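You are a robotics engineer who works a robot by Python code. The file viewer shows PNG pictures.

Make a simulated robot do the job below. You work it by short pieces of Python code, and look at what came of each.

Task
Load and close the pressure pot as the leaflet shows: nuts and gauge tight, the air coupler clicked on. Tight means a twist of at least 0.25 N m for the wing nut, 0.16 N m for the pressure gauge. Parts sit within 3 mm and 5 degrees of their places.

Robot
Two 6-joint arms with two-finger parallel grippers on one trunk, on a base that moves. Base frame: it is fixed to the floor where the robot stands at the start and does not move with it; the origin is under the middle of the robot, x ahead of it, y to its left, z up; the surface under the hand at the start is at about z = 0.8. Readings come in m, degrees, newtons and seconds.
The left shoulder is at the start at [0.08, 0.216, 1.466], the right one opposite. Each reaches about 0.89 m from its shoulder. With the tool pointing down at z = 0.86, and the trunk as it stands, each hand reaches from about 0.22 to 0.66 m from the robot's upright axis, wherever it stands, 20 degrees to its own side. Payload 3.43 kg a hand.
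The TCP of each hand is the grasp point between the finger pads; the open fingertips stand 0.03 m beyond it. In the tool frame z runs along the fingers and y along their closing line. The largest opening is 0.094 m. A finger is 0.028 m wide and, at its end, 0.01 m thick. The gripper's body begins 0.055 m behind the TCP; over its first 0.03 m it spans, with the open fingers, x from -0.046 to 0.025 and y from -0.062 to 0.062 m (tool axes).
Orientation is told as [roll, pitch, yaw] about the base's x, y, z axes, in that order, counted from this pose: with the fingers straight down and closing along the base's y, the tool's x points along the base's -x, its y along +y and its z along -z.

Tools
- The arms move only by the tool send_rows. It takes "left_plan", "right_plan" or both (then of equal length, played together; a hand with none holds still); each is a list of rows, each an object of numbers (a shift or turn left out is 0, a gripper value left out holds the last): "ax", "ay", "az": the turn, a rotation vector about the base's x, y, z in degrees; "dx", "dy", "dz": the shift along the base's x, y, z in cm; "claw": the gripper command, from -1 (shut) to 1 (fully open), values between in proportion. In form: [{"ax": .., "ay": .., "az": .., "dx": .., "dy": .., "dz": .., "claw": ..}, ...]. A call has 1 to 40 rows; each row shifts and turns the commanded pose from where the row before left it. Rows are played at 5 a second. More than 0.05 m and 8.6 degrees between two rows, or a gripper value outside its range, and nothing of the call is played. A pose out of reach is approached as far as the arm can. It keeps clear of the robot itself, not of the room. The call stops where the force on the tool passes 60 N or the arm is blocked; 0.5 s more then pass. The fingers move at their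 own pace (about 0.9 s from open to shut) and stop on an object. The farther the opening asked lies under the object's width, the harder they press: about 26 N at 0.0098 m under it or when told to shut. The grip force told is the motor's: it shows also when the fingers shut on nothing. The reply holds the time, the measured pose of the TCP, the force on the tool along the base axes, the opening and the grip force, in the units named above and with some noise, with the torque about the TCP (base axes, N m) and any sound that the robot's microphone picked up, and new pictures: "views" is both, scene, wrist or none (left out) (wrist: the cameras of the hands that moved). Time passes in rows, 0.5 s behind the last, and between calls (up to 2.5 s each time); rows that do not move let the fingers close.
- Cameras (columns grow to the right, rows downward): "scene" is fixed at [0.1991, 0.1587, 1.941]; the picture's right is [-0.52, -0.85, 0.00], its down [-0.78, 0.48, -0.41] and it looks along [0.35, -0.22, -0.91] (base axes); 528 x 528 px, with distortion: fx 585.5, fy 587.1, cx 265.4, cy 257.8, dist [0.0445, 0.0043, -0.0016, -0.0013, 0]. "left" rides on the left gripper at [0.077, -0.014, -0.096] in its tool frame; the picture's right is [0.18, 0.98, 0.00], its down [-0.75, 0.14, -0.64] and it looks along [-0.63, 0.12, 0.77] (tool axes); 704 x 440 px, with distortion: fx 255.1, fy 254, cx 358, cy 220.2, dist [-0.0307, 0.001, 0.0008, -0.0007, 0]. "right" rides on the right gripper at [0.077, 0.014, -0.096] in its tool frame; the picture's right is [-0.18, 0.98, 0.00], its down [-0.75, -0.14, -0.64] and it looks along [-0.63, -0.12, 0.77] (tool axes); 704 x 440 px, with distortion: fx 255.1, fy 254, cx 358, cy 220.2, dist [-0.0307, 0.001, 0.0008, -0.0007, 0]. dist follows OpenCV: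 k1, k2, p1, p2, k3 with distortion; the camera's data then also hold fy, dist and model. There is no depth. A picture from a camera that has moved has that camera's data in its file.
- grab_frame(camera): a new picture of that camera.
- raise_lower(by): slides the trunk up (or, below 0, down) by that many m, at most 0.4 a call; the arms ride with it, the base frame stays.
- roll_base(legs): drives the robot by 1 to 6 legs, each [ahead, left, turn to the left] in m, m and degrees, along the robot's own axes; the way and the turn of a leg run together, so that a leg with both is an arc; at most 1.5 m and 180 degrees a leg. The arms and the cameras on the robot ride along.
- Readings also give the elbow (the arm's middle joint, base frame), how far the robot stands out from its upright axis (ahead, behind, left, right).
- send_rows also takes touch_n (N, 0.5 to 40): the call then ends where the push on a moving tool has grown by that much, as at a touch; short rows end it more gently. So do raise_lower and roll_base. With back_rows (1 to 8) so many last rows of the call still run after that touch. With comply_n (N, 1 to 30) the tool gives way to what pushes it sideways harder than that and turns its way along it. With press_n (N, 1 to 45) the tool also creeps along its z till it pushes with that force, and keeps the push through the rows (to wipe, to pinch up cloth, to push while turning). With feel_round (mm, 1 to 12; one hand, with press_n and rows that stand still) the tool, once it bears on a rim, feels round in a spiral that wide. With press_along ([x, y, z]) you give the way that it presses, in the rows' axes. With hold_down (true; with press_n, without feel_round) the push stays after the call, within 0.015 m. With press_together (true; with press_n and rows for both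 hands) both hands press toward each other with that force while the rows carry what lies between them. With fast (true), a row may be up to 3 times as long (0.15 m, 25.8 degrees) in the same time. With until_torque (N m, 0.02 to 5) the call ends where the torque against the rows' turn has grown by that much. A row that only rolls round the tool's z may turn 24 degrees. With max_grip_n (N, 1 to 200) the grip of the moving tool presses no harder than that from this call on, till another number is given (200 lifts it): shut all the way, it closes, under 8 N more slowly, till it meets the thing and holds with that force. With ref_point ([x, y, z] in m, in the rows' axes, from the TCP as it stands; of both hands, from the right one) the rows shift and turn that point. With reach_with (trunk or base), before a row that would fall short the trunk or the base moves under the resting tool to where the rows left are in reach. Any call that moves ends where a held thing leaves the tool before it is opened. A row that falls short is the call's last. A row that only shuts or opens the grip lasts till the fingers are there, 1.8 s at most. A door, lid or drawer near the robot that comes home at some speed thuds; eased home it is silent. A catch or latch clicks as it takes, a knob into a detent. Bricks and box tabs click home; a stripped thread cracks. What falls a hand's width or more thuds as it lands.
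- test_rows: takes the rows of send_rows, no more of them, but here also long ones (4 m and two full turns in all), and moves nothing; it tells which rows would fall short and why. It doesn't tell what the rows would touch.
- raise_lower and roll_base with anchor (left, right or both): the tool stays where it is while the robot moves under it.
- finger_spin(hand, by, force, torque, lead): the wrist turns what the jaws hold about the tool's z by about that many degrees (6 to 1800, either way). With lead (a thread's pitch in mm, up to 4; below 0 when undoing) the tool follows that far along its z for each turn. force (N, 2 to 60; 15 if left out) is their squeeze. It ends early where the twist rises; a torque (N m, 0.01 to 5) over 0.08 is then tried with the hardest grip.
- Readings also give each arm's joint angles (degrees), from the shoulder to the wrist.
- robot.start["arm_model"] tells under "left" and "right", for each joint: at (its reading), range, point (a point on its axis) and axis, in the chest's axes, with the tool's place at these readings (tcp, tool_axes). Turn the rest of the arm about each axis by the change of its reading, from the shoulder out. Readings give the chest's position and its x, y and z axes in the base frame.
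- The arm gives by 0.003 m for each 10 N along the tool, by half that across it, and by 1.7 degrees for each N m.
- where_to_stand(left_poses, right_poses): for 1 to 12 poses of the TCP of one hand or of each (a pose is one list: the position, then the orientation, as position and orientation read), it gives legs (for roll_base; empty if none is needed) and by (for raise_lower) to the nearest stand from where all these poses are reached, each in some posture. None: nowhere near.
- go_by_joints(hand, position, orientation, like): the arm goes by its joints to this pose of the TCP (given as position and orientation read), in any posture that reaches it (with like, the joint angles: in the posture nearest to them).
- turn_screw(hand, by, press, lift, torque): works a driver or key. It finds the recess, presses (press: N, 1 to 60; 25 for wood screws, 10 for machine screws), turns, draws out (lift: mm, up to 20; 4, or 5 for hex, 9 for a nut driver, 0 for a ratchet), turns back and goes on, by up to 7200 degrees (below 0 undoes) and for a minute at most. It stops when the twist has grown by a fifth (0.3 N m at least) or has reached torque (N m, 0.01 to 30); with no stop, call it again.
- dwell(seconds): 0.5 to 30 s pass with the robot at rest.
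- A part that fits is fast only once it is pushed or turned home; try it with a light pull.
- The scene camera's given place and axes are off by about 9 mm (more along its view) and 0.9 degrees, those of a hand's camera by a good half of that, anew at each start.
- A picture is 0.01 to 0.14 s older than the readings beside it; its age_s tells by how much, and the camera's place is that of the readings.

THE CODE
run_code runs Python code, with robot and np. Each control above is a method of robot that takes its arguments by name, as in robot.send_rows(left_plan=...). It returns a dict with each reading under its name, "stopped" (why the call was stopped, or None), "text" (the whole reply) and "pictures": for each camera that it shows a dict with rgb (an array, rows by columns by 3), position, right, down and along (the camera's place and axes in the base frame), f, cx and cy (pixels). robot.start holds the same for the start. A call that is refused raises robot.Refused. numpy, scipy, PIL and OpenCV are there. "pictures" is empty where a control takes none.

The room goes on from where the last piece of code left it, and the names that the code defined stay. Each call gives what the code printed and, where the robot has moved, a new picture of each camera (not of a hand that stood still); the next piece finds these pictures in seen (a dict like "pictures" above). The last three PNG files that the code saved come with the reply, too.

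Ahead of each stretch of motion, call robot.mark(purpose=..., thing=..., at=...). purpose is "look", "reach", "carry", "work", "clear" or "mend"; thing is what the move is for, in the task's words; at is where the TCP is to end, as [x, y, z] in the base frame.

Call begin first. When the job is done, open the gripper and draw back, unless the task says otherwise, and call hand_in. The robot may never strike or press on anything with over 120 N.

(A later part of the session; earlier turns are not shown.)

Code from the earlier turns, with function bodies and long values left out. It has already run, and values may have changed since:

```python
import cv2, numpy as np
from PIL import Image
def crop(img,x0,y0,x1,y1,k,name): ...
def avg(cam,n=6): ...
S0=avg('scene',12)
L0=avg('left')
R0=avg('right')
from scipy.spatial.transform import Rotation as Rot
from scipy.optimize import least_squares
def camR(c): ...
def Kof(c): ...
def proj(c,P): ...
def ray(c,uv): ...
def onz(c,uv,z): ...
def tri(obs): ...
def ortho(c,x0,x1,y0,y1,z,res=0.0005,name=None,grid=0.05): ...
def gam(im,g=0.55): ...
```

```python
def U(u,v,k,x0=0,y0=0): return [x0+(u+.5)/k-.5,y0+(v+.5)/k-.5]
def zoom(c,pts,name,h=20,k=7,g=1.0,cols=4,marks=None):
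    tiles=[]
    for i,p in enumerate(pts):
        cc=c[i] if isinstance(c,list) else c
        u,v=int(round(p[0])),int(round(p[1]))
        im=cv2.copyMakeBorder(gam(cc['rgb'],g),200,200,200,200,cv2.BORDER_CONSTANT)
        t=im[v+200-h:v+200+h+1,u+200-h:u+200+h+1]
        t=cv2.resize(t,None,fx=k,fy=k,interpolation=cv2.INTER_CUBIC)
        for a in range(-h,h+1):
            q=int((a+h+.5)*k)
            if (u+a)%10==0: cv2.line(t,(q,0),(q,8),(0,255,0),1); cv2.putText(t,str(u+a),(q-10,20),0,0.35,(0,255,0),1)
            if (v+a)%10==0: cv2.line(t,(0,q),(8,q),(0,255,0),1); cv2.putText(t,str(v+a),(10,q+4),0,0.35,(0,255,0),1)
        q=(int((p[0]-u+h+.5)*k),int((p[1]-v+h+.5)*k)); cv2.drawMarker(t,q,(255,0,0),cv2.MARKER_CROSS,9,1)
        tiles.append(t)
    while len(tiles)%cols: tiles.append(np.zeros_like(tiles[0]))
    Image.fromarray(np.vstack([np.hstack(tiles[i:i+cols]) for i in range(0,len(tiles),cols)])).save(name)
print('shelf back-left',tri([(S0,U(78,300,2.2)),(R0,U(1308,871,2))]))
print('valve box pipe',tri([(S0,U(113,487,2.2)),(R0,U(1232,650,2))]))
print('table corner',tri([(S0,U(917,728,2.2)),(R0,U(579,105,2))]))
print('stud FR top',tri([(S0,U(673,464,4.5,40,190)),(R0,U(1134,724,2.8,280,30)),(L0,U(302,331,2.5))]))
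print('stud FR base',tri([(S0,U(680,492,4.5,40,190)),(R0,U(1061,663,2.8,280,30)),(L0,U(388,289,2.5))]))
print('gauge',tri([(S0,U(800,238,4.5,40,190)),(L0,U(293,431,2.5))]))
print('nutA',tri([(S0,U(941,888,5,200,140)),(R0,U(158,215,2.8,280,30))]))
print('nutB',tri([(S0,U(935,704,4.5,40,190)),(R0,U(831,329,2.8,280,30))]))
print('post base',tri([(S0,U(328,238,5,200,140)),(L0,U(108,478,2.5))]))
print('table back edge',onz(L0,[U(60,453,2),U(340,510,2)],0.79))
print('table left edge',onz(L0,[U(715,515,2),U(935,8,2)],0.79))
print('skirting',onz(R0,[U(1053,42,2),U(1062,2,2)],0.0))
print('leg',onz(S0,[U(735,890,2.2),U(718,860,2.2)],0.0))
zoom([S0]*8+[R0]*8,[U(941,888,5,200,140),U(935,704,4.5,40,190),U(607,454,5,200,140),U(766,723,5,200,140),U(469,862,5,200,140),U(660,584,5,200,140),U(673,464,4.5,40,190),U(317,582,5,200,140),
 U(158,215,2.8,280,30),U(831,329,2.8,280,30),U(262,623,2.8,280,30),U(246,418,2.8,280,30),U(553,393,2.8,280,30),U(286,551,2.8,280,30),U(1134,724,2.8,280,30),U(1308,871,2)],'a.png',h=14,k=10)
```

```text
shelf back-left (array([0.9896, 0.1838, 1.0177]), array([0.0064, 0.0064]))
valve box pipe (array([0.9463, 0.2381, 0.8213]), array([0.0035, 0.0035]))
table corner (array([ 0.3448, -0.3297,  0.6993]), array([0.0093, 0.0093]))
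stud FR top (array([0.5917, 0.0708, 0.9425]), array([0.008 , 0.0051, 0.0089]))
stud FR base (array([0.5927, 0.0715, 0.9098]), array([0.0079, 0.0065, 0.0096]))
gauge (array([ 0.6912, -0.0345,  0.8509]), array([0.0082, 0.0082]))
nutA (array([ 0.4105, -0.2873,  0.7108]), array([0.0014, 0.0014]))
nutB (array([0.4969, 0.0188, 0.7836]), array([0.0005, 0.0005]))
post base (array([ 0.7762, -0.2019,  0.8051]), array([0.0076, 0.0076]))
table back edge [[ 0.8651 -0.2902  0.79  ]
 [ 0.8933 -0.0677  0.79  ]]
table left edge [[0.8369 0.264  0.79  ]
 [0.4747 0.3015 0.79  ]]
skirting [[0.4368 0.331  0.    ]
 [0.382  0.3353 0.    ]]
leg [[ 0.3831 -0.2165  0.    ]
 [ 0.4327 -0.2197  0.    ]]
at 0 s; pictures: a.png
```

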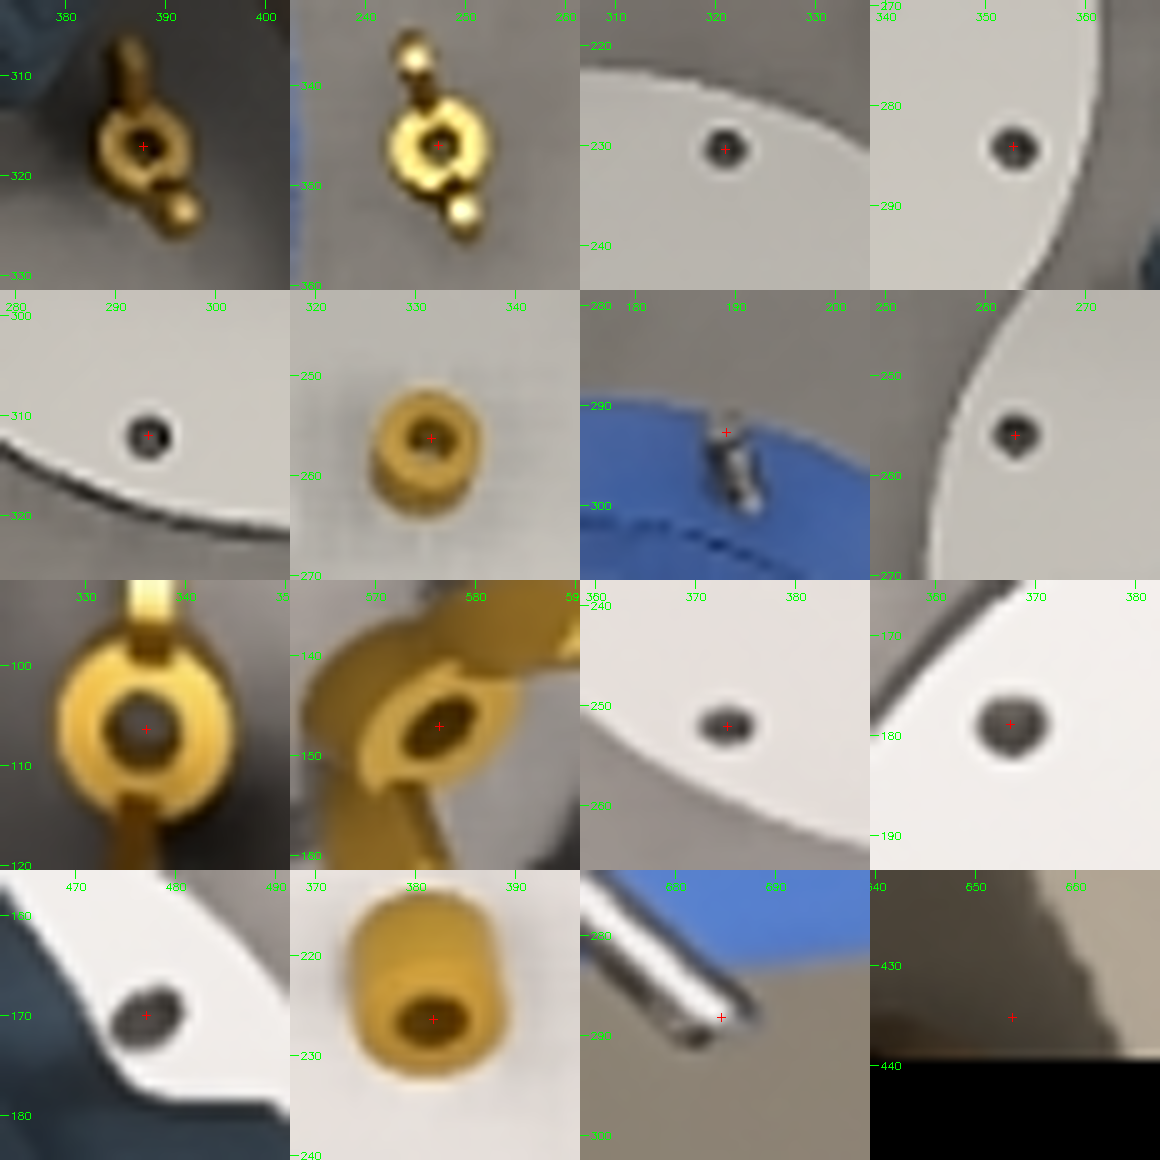

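```python
RT0=np.diag([-1.,1,-1])
def Rori(o): return Rot.from_euler('xyz',o,degrees=True).as_matrix()@RT0
def ori(R): return Rot.from_matrix(R@RT0).as_euler('xyz',degrees=True)
def Rz(a): return Rot.from_euler('z',a,degrees=True).as_matrix()
AM=robot.start['arm_model']
def fk(h,q,chest=np.array([0,0,1.4658]),cR=np.eye(3)):
    m=AM[h]; R=np.eye(3); t=np.zeros(3); pts=[]
    for i in range(7):
        p=np.array(m['point'][i]); a=np.array(m['axis'][i]); pts.append(R@p+t)
        if np.linalg.norm(a)<.5: continue
        Ri=Rot.from_rotvec(a/np.linalg.norm(a)*np.radians(q[i]-m['at'][i])).as_matrix()
        t=R@(p-Ri@p)+t; R=R@Ri
    return chest+cR@(R@np.array(m['tcp'])+t), cR@R@np.array(m['tool_axes']).T, chest+np.array(pts)@cR.T
def ik(h,p,R,q0=None,chest=np.array([0,0,1.4658]),cR=np.eye(3)):
    m=AM[h]; idx=[0,1,3,4,5,6]; rg=np.array(m['range'])[idx]
    q0=np.array(m['at'] if q0 is None else q0,float)
    def full(x): q=np.zeros(7); q[idx]=x; return q
    def f(x):
        pp,RR,_=fk(h,full(x),chest,cR)
        return np.r_[(pp-p)*1000,np.degrees(Rot.from_matrix(RR@R.T).as_rotvec())*3]
    r=least_squares(f,np.clip(q0[idx],rg[:,0]+.01,rg[:,1]-.01),bounds=(rg[:,0],rg[:,1]))
    return full(r.x),np.linalg.norm(r.fun)
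ST=dict(robot.start)
def upd(r,show=True,h=None):
    ST.update({k:v for k,v in r.items() if k!='pictures'})
    if show:
        t=r['text'].split('\n')
        drop=('elbow','chest axes','stands out','trunk travel')+(({'left':'right_','right':'left_'}[h],) if h else ())
        print('\n'.join(l for l in t if not any(d in l.split(':')[0] for d in drop)))
    return r
def pose(h): return np.array(ST[h+'_position'],float),Rori(ST[h+'_orientation'])
from scipy.spatial.transform import Slerp
from scipy.ndimage import gaussian_filter1d
def path(h,wps,v=0.035,w=7.5,start=None,n=None,rnd=0.5):
    p0,R0_=start if start is not None else pose(h)
    P=[p0];Rs=[R0_]
    for p,o in wps:
        P.append(np.array(p,float)); Rs.append(Rs[-1] if o is None else (np.array(o) if np.ndim(o)==2 else Rori(o)))
    T=[0]
    for i in range(1,len(P)):
        T.append(T[-1]+max(np.linalg.norm(P[i]-P[i-1])/v,np.degrees(Rot.from_matrix(Rs[i]@Rs[i-1].T).magnitude())/w,1e-3))
    T=np.array(T); P=np.array(P)
    N=n or int(np.ceil(T[-1]+ (1.3 if T[-1]>1 else 0.3)))
    sp=np.ones(N)
    if N>=4: sp[0]=sp[-1]=0.45; sp[1]=sp[-2]=0.9
    elif N==3: sp[0]=sp[-1]=0.6
    ts=np.r_[0,np.cumsum(sp)]/sp.sum()*T[-1]; ts[-1]=T[-1]
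    td=np.linspace(0,T[-1],801); Pd=np.c_[[np.interp(td,T,P[:,k]) for k in range(3)]].T
    if rnd and len(P)>2:
        ext=np.r_[2*Pd[0]-Pd[:0:-1],Pd,2*Pd[-1]-Pd[-2::-1]]
        Pd=gaussian_filter1d(ext,min(rnd/T[-1]*800,150),axis=0)[800:1601]
    Pp=np.c_[[np.interp(ts,td,Pd[:,k]) for k in range(3)]].T
    Rr=Slerp(T,Rot.from_matrix(np.array(Rs)))(np.clip(ts,0,T[-1])).as_matrix()
    return Pp,Rr
def rows_of(PR,claw=None,claw_from=0):
    Pp,Rr=PR; rows=[]
    for i in range(1,len(Pp)):
        d=(Pp[i]-Pp[i-1])*100; a=np.degrees(Rot.from_matrix(Rr[i]@Rr[i-1].T).as_rotvec())
        r=dict(dx=float(d[0]),dy=float(d[1]),dz=float(d[2]),ax=float(a[0]),ay=float(a[1]),az=float(a[2]))
        if claw is not None and i-1>=claw_from: r['claw']=float(claw)
        rows.append(r)
    return rows
def cw(width): return float(np.clip(2*width/0.094-1,-1,1))
def move(h,wps,claw=None,v=0.035,w=7.5,claw_from=0,show=True,rnd=0.5,still=0,**kw):
    rows=rows_of(path(h,wps,v,w,rnd=rnd),claw,claw_from)+[{'dx':0.0}]*still
    for i in range(0,len(rows),40):
        r=upd(robot.send_rows(**{h+'_plan':rows[i:i+40]},**kw),show and (i+40>=len(rows)),h)
        if r['stopped']: print('STOPPED',r['stopped']); break
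    return r
for h,p,o in [('left',[0.36,0.21,1.04],[0,-40,0]),('left',[0.33,0.21,1.04],[0,-35,-10]),('right',[0.52,-0.21,0.98],[0,-45,0])]:
    q,e=ik(h,np.array(p),Rori(o)); print(h,q,e,fk(h,q)[2][[3,5]])
    print(robot.test_rows(**{h+'_plan':rows_of(path(h,[(p,o)]))})['text'])
print(onz(S0,[U(u,v,2.2) for u,v in [(600,1090),(700,1020),(790,982),(865,975),(920,1040),(955,1110)]],0.25))
```

```text
left [ -2.1627 -32.9919   0.     139.5635  -1.5156 -66.6205   2.2584] 2.3065707707195907e-13 [[-0.0864  0.2219  1.1418]
 [ 0.2283  0.21    1.1971]]
every row is in reach
left [  6.2813 -35.2356   0.     142.5596   9.6444 -73.6602 -16.1934] 6.533555999778516e-14 [[-0.0981  0.196   1.1486]
 [ 0.2142  0.2304  1.2079]]
every row is in reach
right [ -1.0901  -9.552    0.     110.2196  -0.9364 -55.689    1.3034] 2.7285212967846535e-13 [[ 0.0561 -0.2161  1.1024]
 [ 0.375  -0.21    1.125 ]]
every row is in reach
[[ 0.2491  0.1055  0.25  ]
 [ 0.2518 -0.042   0.25  ]
 [ 0.2302 -0.163   0.25  ]
 [ 0.1881 -0.2482  0.25  ]
 [ 0.0922 -0.2599  0.25  ]
 [ 0.0086 -0.2471  0.25  ]]
at 0 s; pictures: scene
```

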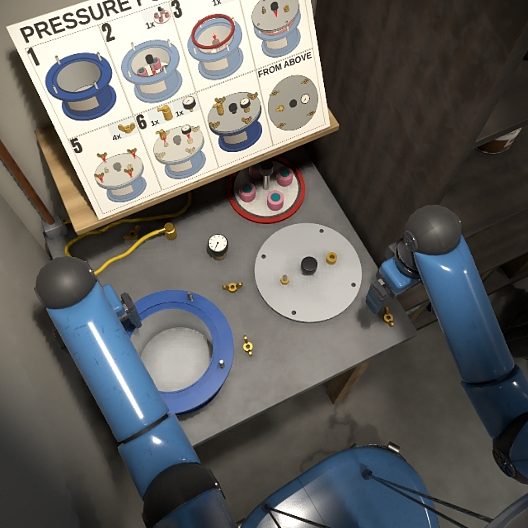

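```python
V={}
def keep(name,h,n=5):
    c=avg(h,n); c['cam']=h; c['st']=dict(ST); V[name]=c; return c
for nme,c,h in [('S0',S0,'scene'),('L0',L0,'left'),('R0',R0,'right')]:
    c['cam']=h; c['st']=dict(ST); V[nme]=c
rl=rows_of(path('left',[([0.34,0.205,1.04],[0,-38,-10])],n=10))
rr=rows_of(path('right',[([0.54,-0.20,0.97],[0,-45,0])],n=10))
robot.mark(purpose='reach',thing='mould tray',at=[0.54,-0.20,0.97])
upd(robot.send_rows(left_plan=rl[:5],right_plan=rr[:5]))
L1=keep('L1','left');R1=keep('R1','right');S1=keep('S1','scene')
upd(robot.send_rows(left_plan=rl[5:],right_plan=rr[5:]))
L2=keep('L2','left');R2=keep('R2','right');S2=keep('S2','scene',10)
crop(L1['rgb'],0,0,704,440,2,'a.png');crop(R1['rgb'],0,0,704,440,2,'b.png')
```

```text
t: 1.6
left_position: [0.4593, 0.2093, 1.0191]
left_orientation: [-1.0, -18.9, -4.4]
left_ft_force: [-0.5, 0.7, -0.1]
left_wrist_torque: [0.01, 0.01, 0.04]
left_grip_width: 0.0939
left_finger_force: 0.1
left_joint angles: [0.6, -3.7, 0.0, 121.0, 2.6, -98.4, -4.4]
right_position: [0.4636, -0.2248, 0.9847]
right_orientation: [0.1, -22.8, -0.2]
right_ft_force: [-0.4, 0.0, -0.1]
right_wrist_torque: [0.0, -0.01, 0.0]
right_grip_width: 0.094
right_finger_force: 0.1
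right_joint angles: [1.8, -6.9, 0.0, 116.8, 0.8, -87.1, -1.5]
left joints allow a turn about the tool's z of: [160.0, -170.0]
right joints allow a turn about the tool's z of: [170.0, -170.0]
robot x, y, heading: [-0.0011, 0.003, -0.1]
chest position: [0.0004, -0.0001, 1.4658]
t: 3.1
left_position: [0.3409, 0.2046, 1.0395]
left_orientation: [-0.3, -38.0, -9.8]
left_ft_force: [-0.8, -0.9, -0.4]
left_wrist_torque: [0.01, 0.0, -0.03]
left_grip_width: 0.0939
left_finger_force: 0.1
left_joint angles: [4.7, -35.1, 0.0, 141.3, 9.7, -69.4, -14.9]
right_position: [0.5407, -0.202, 0.9723]
right_orientation: [-0.2, -44.9, 0.5]
right_ft_force: [0.2, 0.5, 0.0]
right_wrist_torque: [0.01, -0.02, -0.02]
right_grip_width: 0.094
right_finger_force: 0.1
right_joint angles: [-2.7, -6.2, 0.0, 105.7, -2.2, -54.7, 2.9]
left joints allow a turn about the tool's z of: [150.0, -180.0]
right joints allow a turn about the tool's z of: [170.0, -170.0]
robot x, y, heading: [-0.0011, 0.003, -0.1]
chest position: [-0.0004, -0.0001, 1.4658]
at 3 s; pictures: scene, right, left, a.png, b.png
```

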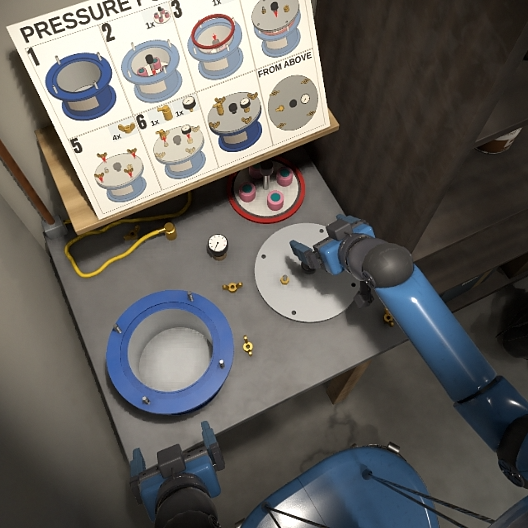

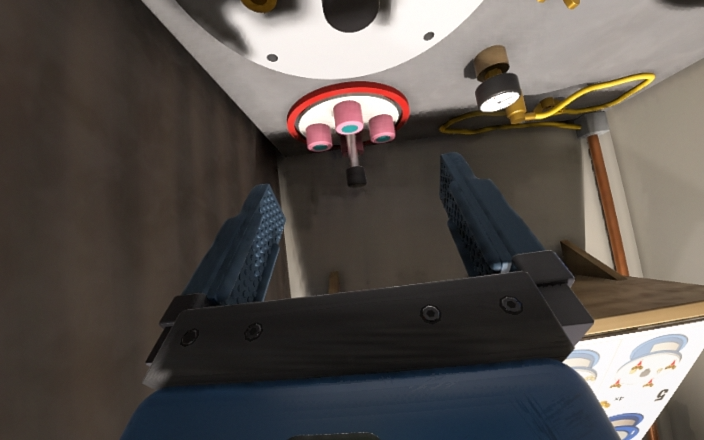

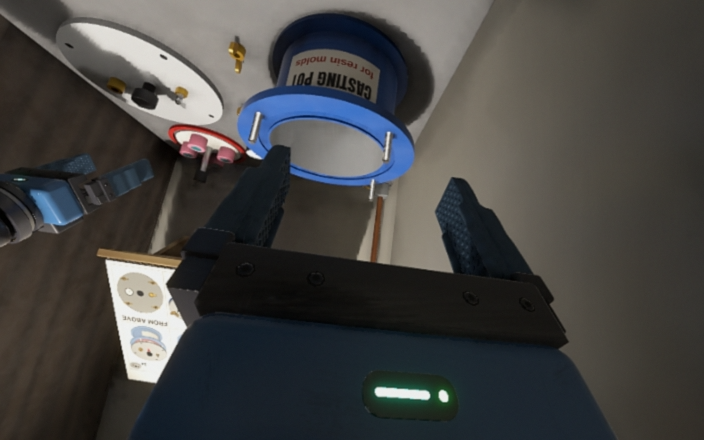

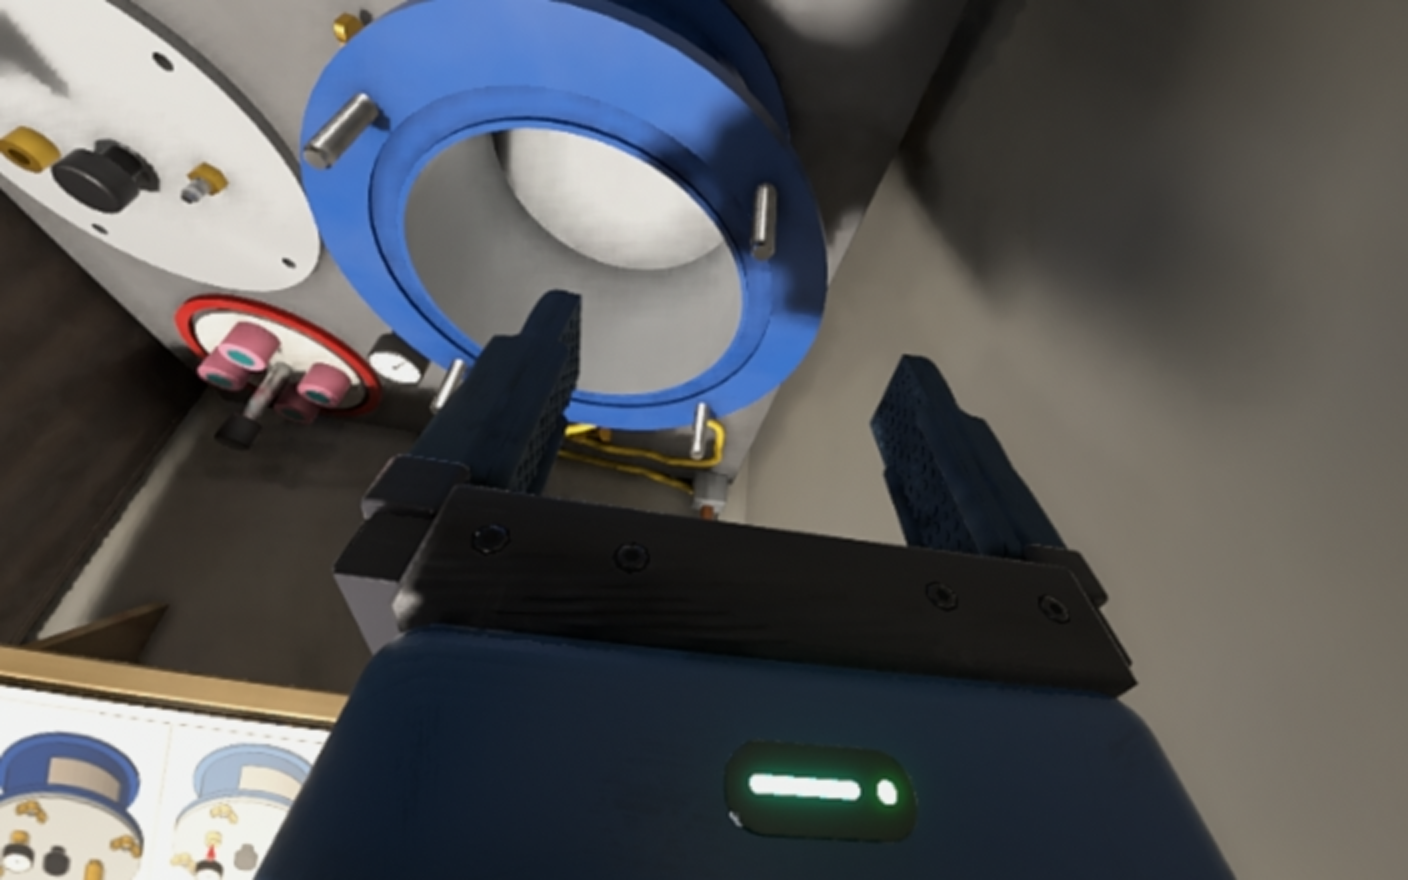

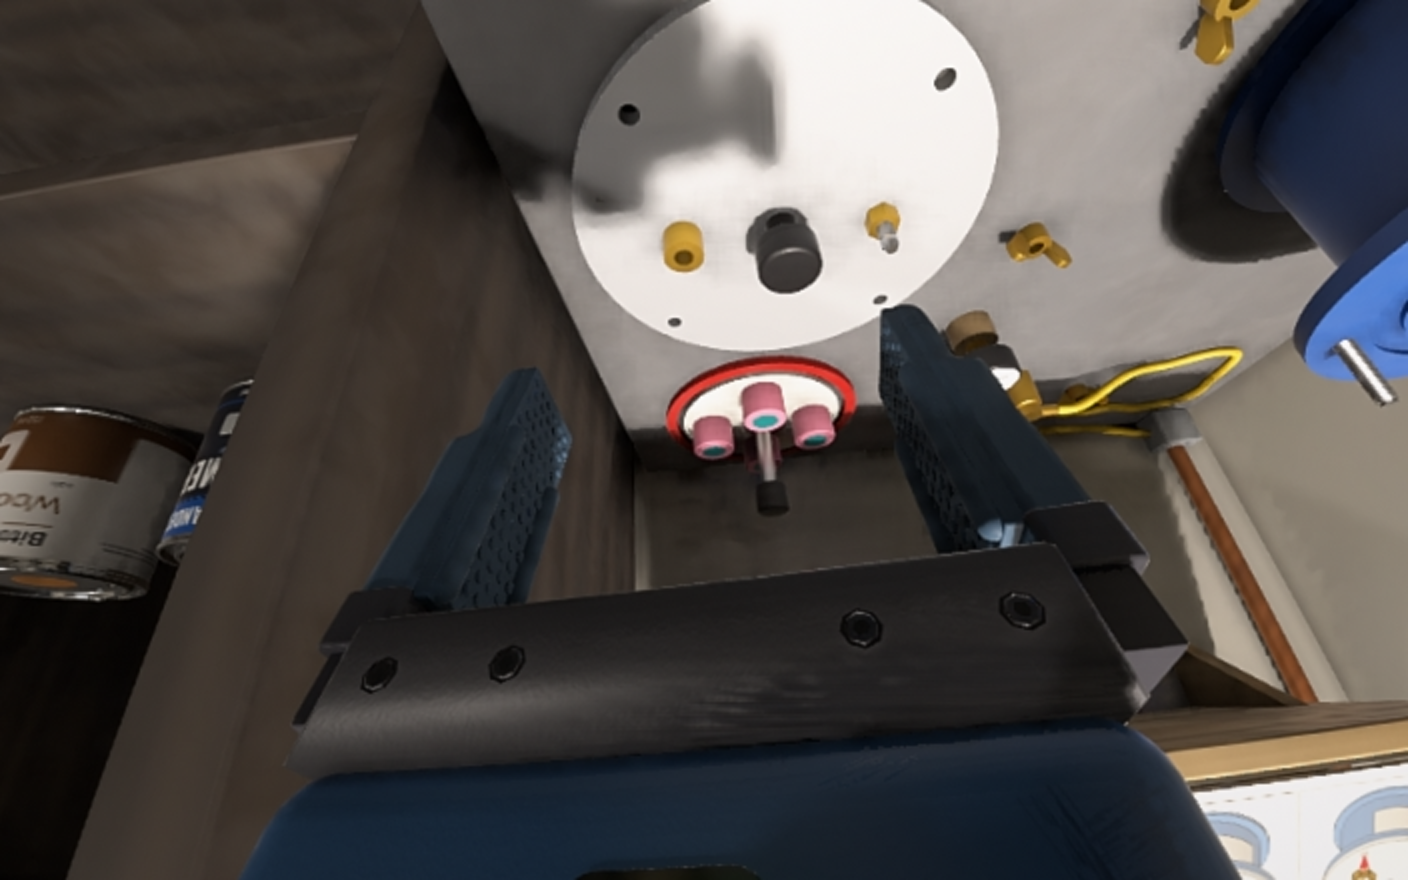

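```python
fr=[robot.grab_frame(camera='right') for i in range(4)]
for f in fr: print(f['pictures']['right']['position'],f['pictures']['right']['along'], f['taken'])
print(np.abs(fr[0]['pictures']['right']['rgb'].astype(float)-fr[1]['pictures']['right']['rgb']).mean())
for n in ['R0','R1','R2','L0','L1','L2']:
    c=V[n];h=c['cam'];p=np.array(c['st'][h+'_position']);R=Rori(c['st'][h+'_orientation'])
    print(n,R.T@(c['position']-p),(camR(c)@R).ravel())
crop(gam(L2['rgb'],.8),30,0,450,290,3.4,'a.png');crop(gam(R2['rgb'],.8),230,0,704,380,3,'b.png');crop(S2['rgb'],95,265,275,425,7,'c.png')
```

```text
[ 0.4188 -0.1888  0.986 ] [ 0.9888 -0.1116 -0.0994] 
[ 0.4188 -0.1888  0.986 ] [ 0.9888 -0.1116 -0.0994] 
[ 0.4188 -0.1888  0.986 ] [ 0.9888 -0.1116 -0.0994] 
[ 0.4188 -0.1888  0.986 ] [ 0.9888 -0.1116 -0.0994] 
10.65385352100551
R0 [ 0.0745  0.012  -0.0959] [-0.1845  0.9828 -0.0024 -0.7525 -0.1428 -0.643  -0.6323 -0.1168  0.7659]
R1 [ 0.0749  0.0125 -0.095 ] [-0.1836  0.983  -0.0001 -0.7548 -0.1411 -0.6406 -0.6298 -0.1175  0.7678]
R2 [ 0.0766  0.0139 -0.0957] [-0.1856  0.9826 -0.0018 -0.7545 -0.1437 -0.6404 -0.6295 -0.1175  0.7681]
L0 [ 0.0756 -0.0144 -0.0946] [ 0.182   0.9833  0.0014 -0.7541  0.1405 -0.6415 -0.631   0.1157  0.7671]
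L1 [ 0.0763 -0.0132 -0.0978] [ 0.1837  0.983  -0.0009 -0.7531  0.1402 -0.6427 -0.6317  0.1187  0.7661]
L2 [ 0.0769 -0.0149 -0.0949] [ 0.1836  0.983  -0.0022 -0.754   0.1394 -0.642  -0.6308  0.1195  0.7667]
at 3 s; pictures: a.png, b.png, c.png
```

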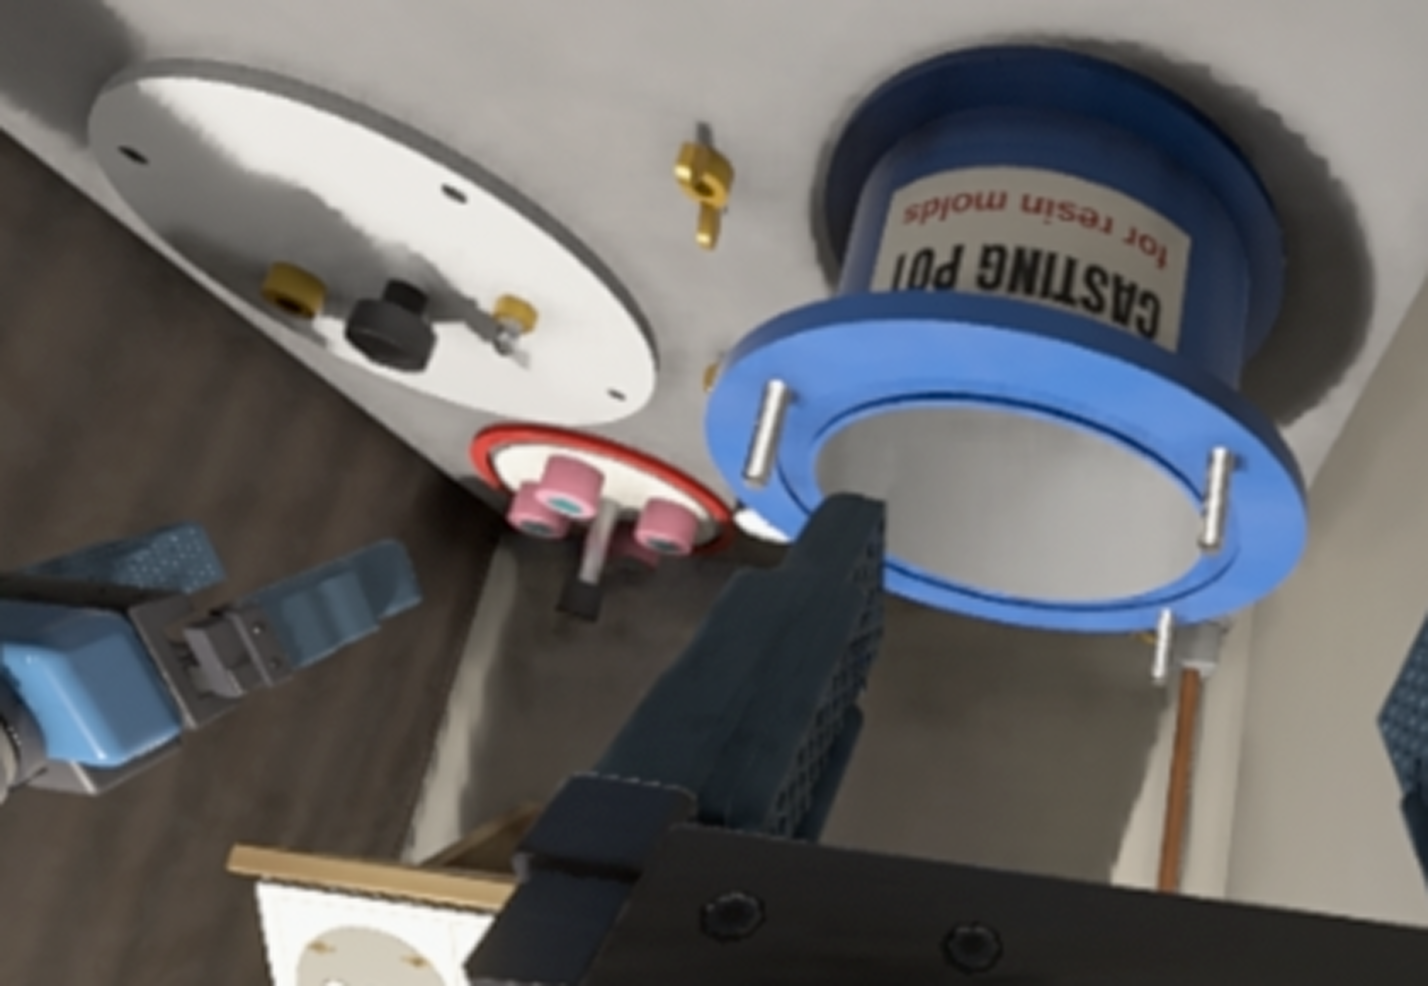

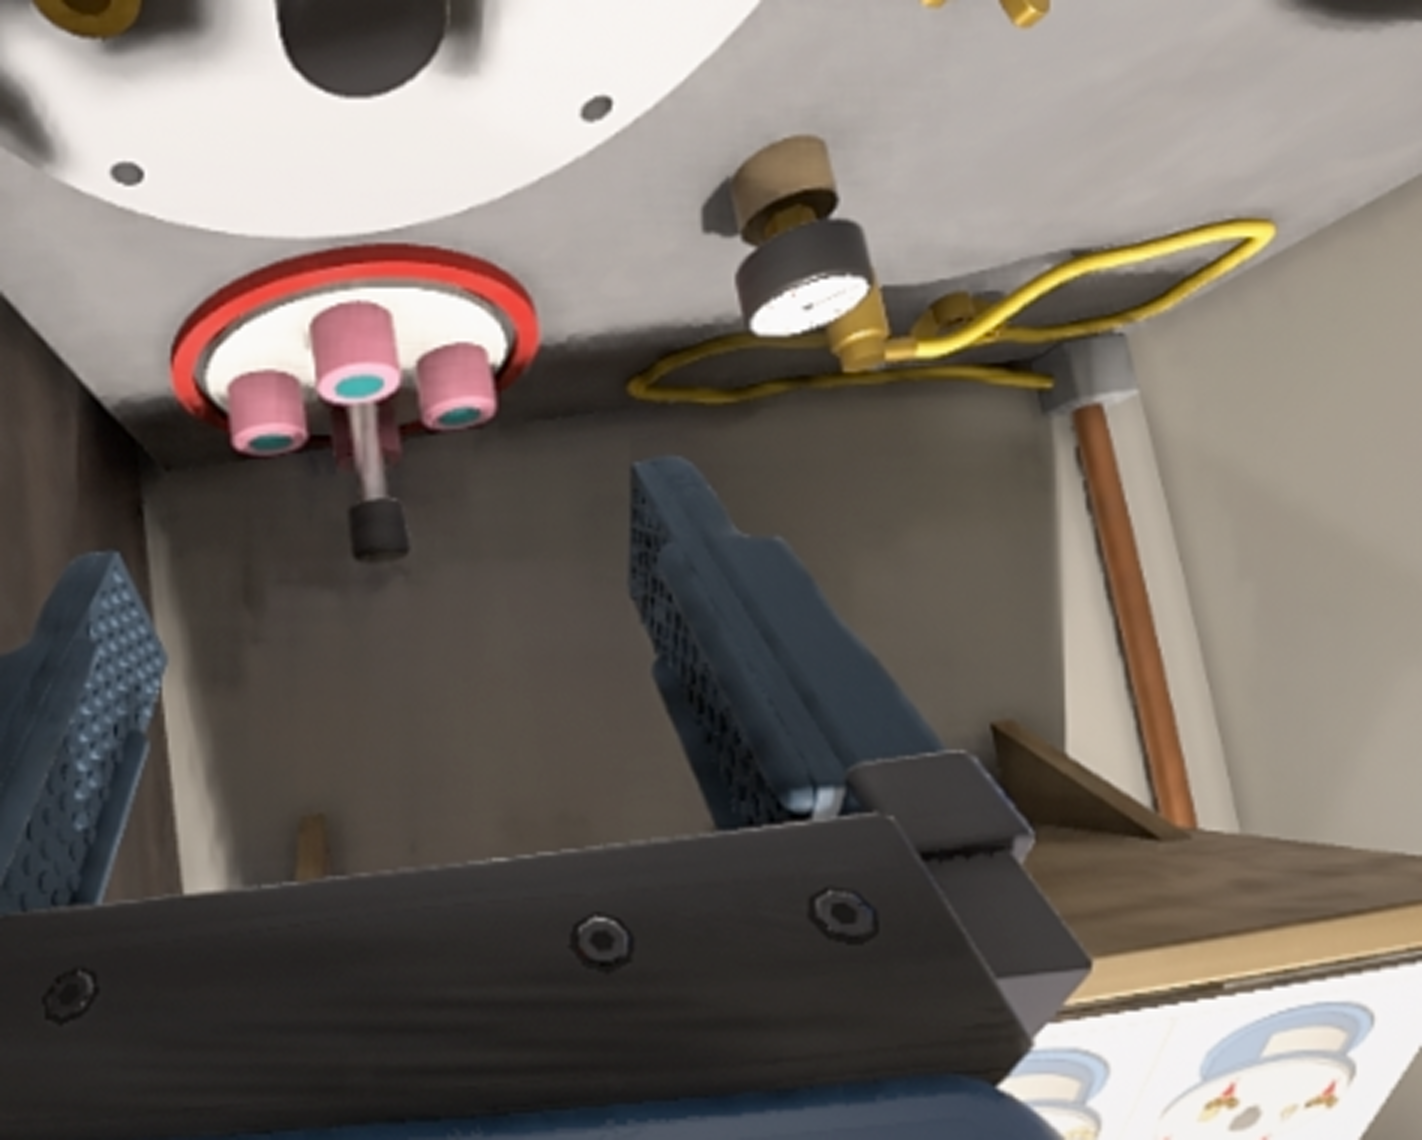

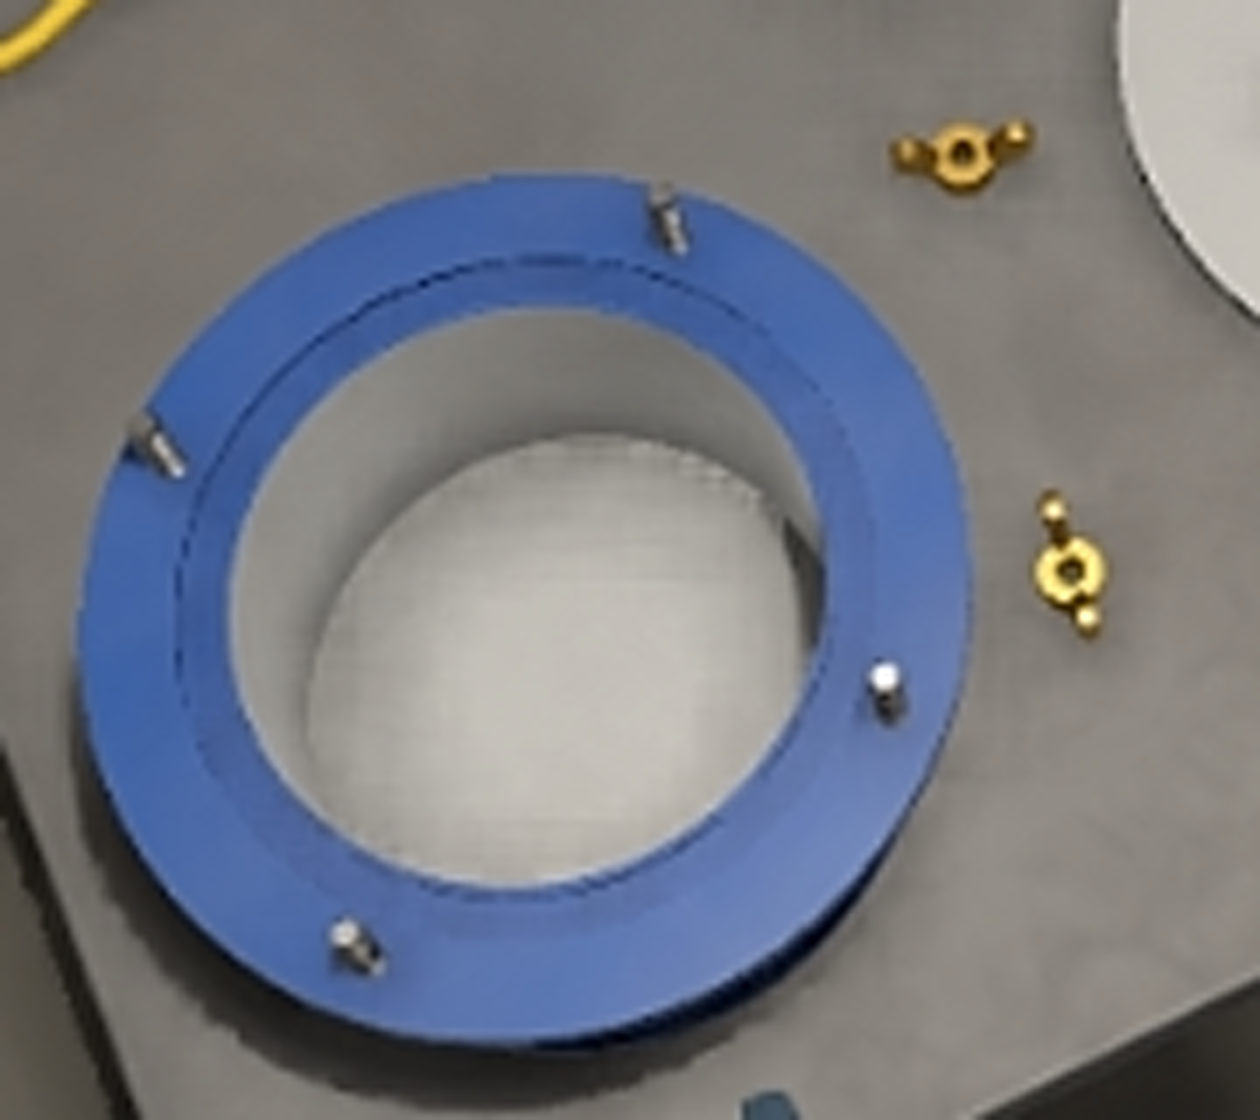

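```python
for h in ['left','right']:
    c=robot.start['pictures'][h];p=np.array(robot.start[h+'_position']);R=Rori(robot.start[h+'_orientation'])
    print(h,c['position'],R.T@(c['position']-p),(camR(c)@R).ravel())
    c=seen[h]; print(' seen',c['position'],c['along'])
for n in ['R0','R1','R2','L0','L1','L2']:
    c=V[n];h=c['cam'];st=c['st']
    p,R,_=fk(h,st[h+'_joint angles'],np.array(st['chest position']),np.array(st['chest axes']).T)
    print(n,'fk',p,ori(R),'read',st[h+'_position'],'cam in fk',R.T@(c['position']-p),(camR(c)@R)[2], st['chest axes'])
print(ST['right_joint angles'],ST['right_orientation'])
print(fr[0]['text'])
```

```text
left [0.5007 0.2036 1.0953] [ 0.0756 -0.0144 -0.0946] [ 0.182   0.9833  0.0014 -0.7541  0.1405 -0.6415 -0.631   0.1157  0.7671]
 seen [0.2211 0.2107 1.067 ] [ 0.975  -0.0512 -0.2163]
right [ 0.3109 -0.2373  1.0934] [ 0.0745  0.012  -0.0959] [-0.1845  0.9828 -0.0024 -0.7525 -0.1428 -0.643  -0.6323 -0.1168  0.7659]
 seen [ 0.4188 -0.1888  0.986 ] [ 0.9888 -0.1116 -0.0994]
R0 fk [ 0.3866 -0.25    0.9995] [-0.0224 -0.2001 -0.0958] read [0.3855, -0.2496, 0.9977] cam in fk [ 0.0754  0.0126 -0.0941] [-0.6309 -0.1179  0.7669] [[1.0, 0.0, -0.0002], [0.0, 1.0, 0.0], [0.0002, 0.0, 1.0]]
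R1 fk [ 0.4637 -0.2249  0.9859] [  0.1905 -22.797   -0.214 ] read [0.4636, -0.2248, 0.9847] cam in fk [ 0.0755  0.0127 -0.0939] [-0.6298 -0.1185  0.7676] [[1.0, 0.0, -0.0005], [0.0, 1.0, 0.0001], [0.0005, -0.0001, 1.0]]
R2 fk [ 0.5407 -0.2004  0.9724] [ -0.1702 -44.8662   0.3991] read [0.5407, -0.202, 0.9723] cam in fk [ 0.0767  0.0122 -0.0956] [-0.6301 -0.1162  0.7678] [[1.0, -0.0001, 0.0001], [0.0001, 1.0, 0.0001], [-0.0001, -0.0001, 1.0]]
L0 fk [0.5759 0.2173 1.0003] [ 0.   -0.01 -0.  ] read [0.5763, 0.218, 1.0007] cam in fk [ 0.0752 -0.0137 -0.0951] [-0.6309  0.1157  0.7672] [[1.0, 0.0, -0.0002], [0.0, 1.0, 0.0], [0.0002, 0.0, 1.0]]
L1 fk [0.459  0.2103 1.0209] [ -0.9245 -19.0298  -4.4538] read [0.4593, 0.2093, 1.0191] cam in fk [ 0.0763 -0.0142 -0.0962] [-0.6298  0.1185  0.7676] [[1.0, 0.0, -0.0005], [0.0, 1.0, 0.0001], [0.0005, -0.0001, 1.0]]
L2 fk [0.3404 0.2045 1.0399] [ -0.2478 -38.0366  -9.7304] read [0.3409, 0.2046, 1.0395] cam in fk [ 0.0767 -0.0145 -0.0944] [-0.6304  0.1176  0.7673] [[1.0, -0.0001, 0.0001], [0.0001, 1.0, 0.0001], [-0.0001, -0.0001, 1.0]]
[-2.7, -6.2, 0.0, 105.7, -2.2, -54.7, 2.9] [-0.2, -44.9, 0.5]
taken
at 3 s; pictures: none, as the robot has not moved
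```

```python
def orth(M):
    u,_,vt=np.linalg.svd(np.array(M,float)); return u@vt
MN={'left':(np.array([0.077,-0.014,-0.096]),orth([[0.1836,0.983,0],[-0.754,0.1409,-0.6416],[-0.6305,0.1178,0.7672]])),
    'right':(np.array([0.077,0.014,-0.096]),orth([[-0.1836,0.983,0],[-0.754,-0.1409,-0.6416],[-0.6305,-0.1178,0.7672]]))}
def rv(v): return Rot.from_rotvec(np.array(v,float)).as_matrix()
def toolpose(c):
    h=c['cam'];st=c['st']
    p1,R1_,_=fk(h,st[h+'_joint angles'],np.array(st['chest position']),orth(np.array(st['chest axes']).T))
    p2=np.array(st[h+'_position']);R2_=Rori(st[h+'_orientation'])
    R3=camR(c).T@MN[h][1]; p3=c['position']-R3@MN[h][0]
    return (p1+p2+p3)/3, orth(R1_+R2_+R3)
PAR={}; PRI={}
def par(n,v,s):
    PAR[n]=np.atleast_1d(np.array(v,float)); PRI[n]=(PAR[n].copy(),np.ones(len(PAR[n]))*np.array(s,float))
d2r=np.pi/180
par('m_left',[0]*6,[.003]*3+[.35*d2r]*3);par('m_right',[0]*6,[.003]*3+[.35*d2r]*3);par('m_scene',[0]*6,[.008]*3+[.8*d2r]*3)
def addview(n):
    c=V[n]
    if c['cam']!='scene':
        c['tp']=toolpose(c); par('v_'+n,[0]*6,[.0006]*3+[.1*d2r]*3)
def toolof(n,P=None):
    P=P or PAR; p,R=V[n]['tp']; e=P['v_'+n]; return p+e[:3],rv(e[3:])@R
def mount(h,P=None):
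    P=P or PAR; m=P['m_'+h]; return MN[h][0]+m[:3], MN[h][1]@rv(m[3:]).T
def cam(n,P=None):
    P=P or PAR
    if n in('left','right'):
        t,M=mount(n,P); d=dict(V['L0' if n=='left' else 'R0']); pos=t
    else:
        c=V[n]; d=dict(c)
        if c['cam']=='scene':
            m=P[c.get('mkey','m_scene')]; pos=c['position']+m[:3]; M=camR(c)@rv(m[3:]).T
        else:
            p,R=toolof(n,P); t,M=mount(c['cam'],P); pos=p+R@t; M=M@R.T
    d['position']=pos; d['right'],d['down'],d['along']=M; return d
for n in V: addview(n)
par('pot',[0.528,0.145,0.91,-5.3*d2r],[.05,.05,.05,.2]); par('rs',0.099,.01); par('hs',0.033,.01)
par('lid',[0.565,-0.185,0.80,-5.3*d2r],[.05,.05,.05,.2])
ANG={'FL':45,'NL':135,'NR':-135,'FR':-45}
def stud(k,top=1): return lambda P: P['pot'][:3]+np.array([P['rs'][0]*np.cos(P['pot'][3]+ANG[k]*d2r),P['rs'][0]*np.sin(P['pot'][3]+ANG[k]*d2r),P['hs'][0]*top])
def hole(k,key='lid'): return lambda P: P[key][:3]+np.array([P['rs'][0]*np.cos(P[key][3]+ANG[k]*d2r),P['rs'][0]*np.sin(P[key][3]+ANG[k]*d2r),0])
def free(n,init=None):
    if n not in PAR: par(n,init,0.3)
    return lambda P:P[n]
OBS={}; CIR={}
def ob(view,name,f,uv,s=0.4): OBS[(view,name)]=(f,np.array(uv,float),s)
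def blob(c,uv,r=6,ch=None,sign=-1):
    im=c['rgb'].astype(float); g=im.mean(2) if ch is None else ch(im)
    u,v=uv
    for it in range(3):
        ui,vi=int(round(u)),int(round(v)); Y,X=np.mgrid[max(vi-r,0):min(vi+r+1,g.shape[0]),max(ui-r,0):min(ui+r+1,g.shape[1])]
        t=sign*g[Y,X]; rr=np.hypot(X-u,Y-v)
        bg=np.median(t[(rr>r-1.5)&(rr<=r)]); fg=np.median(t[rr<1.5])
        w=np.clip(((t-bg)/(fg-bg)-0.2)/0.6,0,1)*(rr<=r)
        u,v=(w*X).sum()/w.sum(),(w*Y).sum()/w.sum()
    return np.array([u,v])
H={'S0':{'FR':U(607,454,5,200,140),'NR':U(766,723,5,200,140),'NL':U(469,862,5,200,140),'FL':U(317,582,5,200,140)},
 'R0':{'FR':U(262,623,2.8,280,30),'NR':U(246,418,2.8,280,30),'NL':U(553,393,2.8,280,30)},
 'R1':{'FR':U(674,322,2),'NR':U(629,114,2),'NL':U(945,78,2),'FL':U(880,299,2)},
 'R2':{'FR':U(127,173,3,230,0),'FL':U(596,108,3,230,0)},
 'L0':{'FL':U(146,245,2.5)},'L1':{'NL':U(163,61,2),'FL':U(289,262,2),'FR':U(99,228,2)},
 'L2':{'NR':U(132,154,3.4,30,0),'NL':U(453,193,3.4,30,0),'FL':U(616,395,3.4,30,0)}}
for vw,d in H.items():
    for k,uv in d.items():
        r={'S0':5,'R0':5,'R2':8}.get(vw,8 if k[0]=='N' or vw=='L0' else 5)
        b=blob(V[vw],uv,r)
        if np.linalg.norm(b-uv)>0.7: print('blob off',vw,k,b-uv); b=uv
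        ob(vw,'hole'+k,hole(k),b,0.25)
ST_={'S2':{'FR':U(661,197,7,95,265),'FL':U(141,425,7,95,265),'NL':U(345,935,7,95,265),'NR':U(884,676,7,95,265)},
 'L0':{'FR':U(301,331,2.5),'FL':U(843,466,2.5)},'L1':{'NR':U(316,158,2),'NL':U(762,252,2),'FL':U(698,456,2)},
 'L2':{'NR':U(755,482,3.4,30,0),'NL':U(1210,545,3.4,30,0),'FL':U(1159,682,3.4,30,0)},'R0':{'FR':[684.8,289.3]},'R1':{'FR':U(1388,402,2)}}
for vw,d in ST_.items():
    for k,uv in d.items(): ob(vw,'stud'+k,stud(k),uv,0.6)
CU={'S0':{'N':U(378,286,5,200,140),'L':U(236,241,5,200,140),'R':U(424,164,5,200,140)},
 'R2':{'N':U(359,386,3,230,0),'L':U(461,416,3,230,0),'R':U(269,443,3,230,0)},
 'R1':{'N':U(764,421,2),'L':U(815,440,2),'R':U(714,451,2)},
 'L1':{'N':U(240,358,2),'L':U(317,396,2)},'L0':{'L':U(152,519,2.5)},'L2':{'N':U(563,504,3.4,30,0),'L':U(661,545,3.4,30,0)}}
for vw,d in CU.items():
    for k,uv in d.items(): ob(vw,'cup'+k,free('cup'+k,[0.77,-0.2,0.83]),uv,0.4)
for vw,uv in [('S0',U(800,238,4.5,40,190)),('L0',U(293,431,2.5)),('L1',U(395,368,2)),('R2',U(808,306,3,230,0))]: ob(vw,'gauge',free('gauge',[.69,-.04,.85]),uv)
for vw,uv in [('S0',U(941,888,5,200,140)),('R0',[335.8,106.4])]: ob(vw,'nutA',free('nutA',[.39,-.27,.8]),uv)
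for vw,uv in [('S0',U(935,704,4.5,40,190)),('R0',U(831,329,2.8,280,30)),('L2',U(705,185,3.4,30,0))]: ob(vw,'nutB',free('nutB',[.49,0,.8]),uv)
for vw,uv in [('S2',U(963,154,7,95,265)),('R1',U(1035,245,2))]: ob(vw,'nutC',free('nutC',[.61,-.03,.8]),uv)
for vw,uv in [('S0',U(660,584,5,200,140)),('R0',U(286,551,2.8,280,30)),('R1',U(683,256,2)),('L1',U(18,155,2)),('L2',U(283,302,3.4,30,0))]: ob(vw,'port',free('port',[.56,-.24,.82]),uv)
par('scr',[0.02,0.024,0.045,-0.062],[.05]*4)
def scr(i): return lambda P: np.array([P['scr'][0],[-P['scr'][2],-P['scr'][1],P['scr'][1],P['scr'][2]][i],P['scr'][3]])
for i,uv in enumerate([(490,538),(631,557),(942,596),(1054,608)]): ob('left','scr%d'%i,scr(i),U(*uv,2),0.6)
for i,uv in enumerate([(379,674),(506,663),(861,628),(1022,610)]): ob('right','scr%d'%i,scr(i),U(*uv,2),0.6)
def circ_res(c,C,r,uv):
    Q=onz(c,uv,C[2]); a=np.arctan2(Q[:,1]-C[1],Q[:,0]-C[0])
    pt=lambda a:C+r*np.c_[np.cos(a),np.sin(a),0*a]
    u0=proj(c,pt(a)); t=proj(c,pt(a+1e-3))-u0; t/=np.linalg.norm(t,axis=1,keepdims=True)
    return (uv-u0)[:,0]*t[:,1]-(uv-u0)[:,1]*t[:,0]
def solve(keys=None,views=None,verbose=True,thr=1.0):
    keys=keys or list(PAR); sz=np.cumsum([0]+[len(PAR[k]) for k in keys])
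    O={k:v for k,v in OBS.items() if views is None or k[0] in views}; Cc={k:v for k,v in CIR.items() if views is None or k[0] in views}
    vs=sorted({k[0] for k in O}|{k[0] for k in Cc})
    def un(x): P=dict(PAR); P.update({k:x[sz[i]:sz[i+1]] for i,k in enumerate(keys)}); return P
    def f(x,rep=False):
        P=un(x); out=[(P[k]-PRI[k][0])/PRI[k][1] for k in keys]
        for vw in vs:
            c=cam(vw,P); ks=[k for k in O if k[0]==vw]
            if ks:
                e=proj(c,[O[k][0](P) for k in ks])-np.array([O[k][1] for k in ks]); out.append((e/np.array([O[k][2] for k in ks])[:,None]).ravel())
                if rep:
                    for k,ee in zip(ks,e):
                        if np.linalg.norm(ee)>thr: print('  res',k,ee.round(2))
            for k in Cc:
                if k[0]==vw:
                    fn,uv,s=Cc[k]; e=circ_res(c,*fn(P),uv); out.append(e/s)
                    if rep and np.sqrt((e**2).mean())>thr*.4: print('  cir',k,len(e),e.mean().round(2),e.std().round(2))
        return np.concatenate(out)
    r=least_squares(f,np.concatenate([PAR[k] for k in keys]),x_scale=1e-3,loss='soft_l1',f_scale=2.5,max_nfev=25)
    PAR.update(un(r.x))
    if verbose: f(r.x,True); print('cost',r.cost,len(r.fun))
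    sd=np.sqrt(np.diag(np.linalg.inv(r.jac.T@r.jac)))
    return {k:sd[sz[i]:sz[i+1]] for i,k in enumerate(keys)}
sd=solve()
for k in PAR: print(k,PAR[k],sd[k])
```

```text
blob off L2 NL [ 2.0522 -3.4478]
  res ('L0', 'cupL') [-1.16 -0.5 ]
cost 48.92101696472789 236
m_left [-0.0011 -0.0063 -0.0055  0.0101  0.0019 -0.0078] [0.0012 0.0008 0.0012 0.0016 0.002  0.0017]
m_right [ 0.0001  0.0004  0.0049 -0.0087 -0.0061 -0.0038] [0.0012 0.0006 0.0012 0.0018 0.0023 0.0018]
m_scene [-0.0016 -0.0097 -0.0056 -0.0092  0.0036  0.002 ] [0.0039 0.0043 0.0039 0.0038 0.0035 0.002 ]
v_L0 [ 0.0016  0.      0.0007 -0.0011 -0.      0.0017] [0.0008 0.0005 0.0006 0.0014 0.0016 0.0015]
v_R0 [ 0.0011 -0.      0.0009  0.0009 -0.0028  0.0001] [0.0007 0.0005 0.0006 0.0015 0.002  0.0014]
v_L1 [-0.0004  0.     -0.0004 -0.0007 -0.     -0.0005] [0.0005 0.0004 0.0005 0.0012 0.0014 0.0012]
v_R1 [-0.0001  0.0001 -0.0003  0.     -0.      0.001 ] [0.0004 0.0004 0.0005 0.0014 0.0015 0.0014]
v_L2 [-0.0006  0.0004 -0.0003  0.0004  0.0008 -0.0003] [0.0006 0.0005 0.0005 0.0013 0.0015 0.0013]
v_R2 [ 0.0001  0.0001 -0.0021  0.0006  0.0009 -0.0004] [0.0005 0.0005 0.0008 0.0015 0.0017 0.0015]
pot [ 0.5234  0.1368  0.9137 -0.0935] [0.0012 0.0006 0.01   0.0026]
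rs [0.0986] [0.0003]
hs [0.0364] [0.0099]
lid [ 0.5588 -0.1888  0.8064 -0.0922] [0.0013 0.0007 0.0014 0.0017]
cupN [ 0.7316 -0.2154  0.8325] [0.0017 0.001  0.0016]
cupL [ 0.7808 -0.1733  0.8336] [0.0017 0.001  0.0016]
cupR [ 0.7726 -0.2653  0.8334] [0.0021 0.0013 0.0018]
gauge [ 0.6922 -0.0499  0.8509] [0.0014 0.0007 0.0015]
nutA [ 0.3885 -0.2715  0.8026] [0.0017 0.0012 0.0046]
nutB [0.4835 0.0035 0.8074] [0.0013 0.0006 0.0015]
nutC [ 0.6085 -0.0339  0.8061] [0.0016 0.0008 0.0018]
port [ 0.5531 -0.2439  0.8221] [0.0013 0.0009 0.0015]
scr [ 0.0224  0.0212  0.0386 -0.0615] [0.0025 0.0008 0.0014 0.0018]
at 3 s; pictures: none, as the robot has not moved
```

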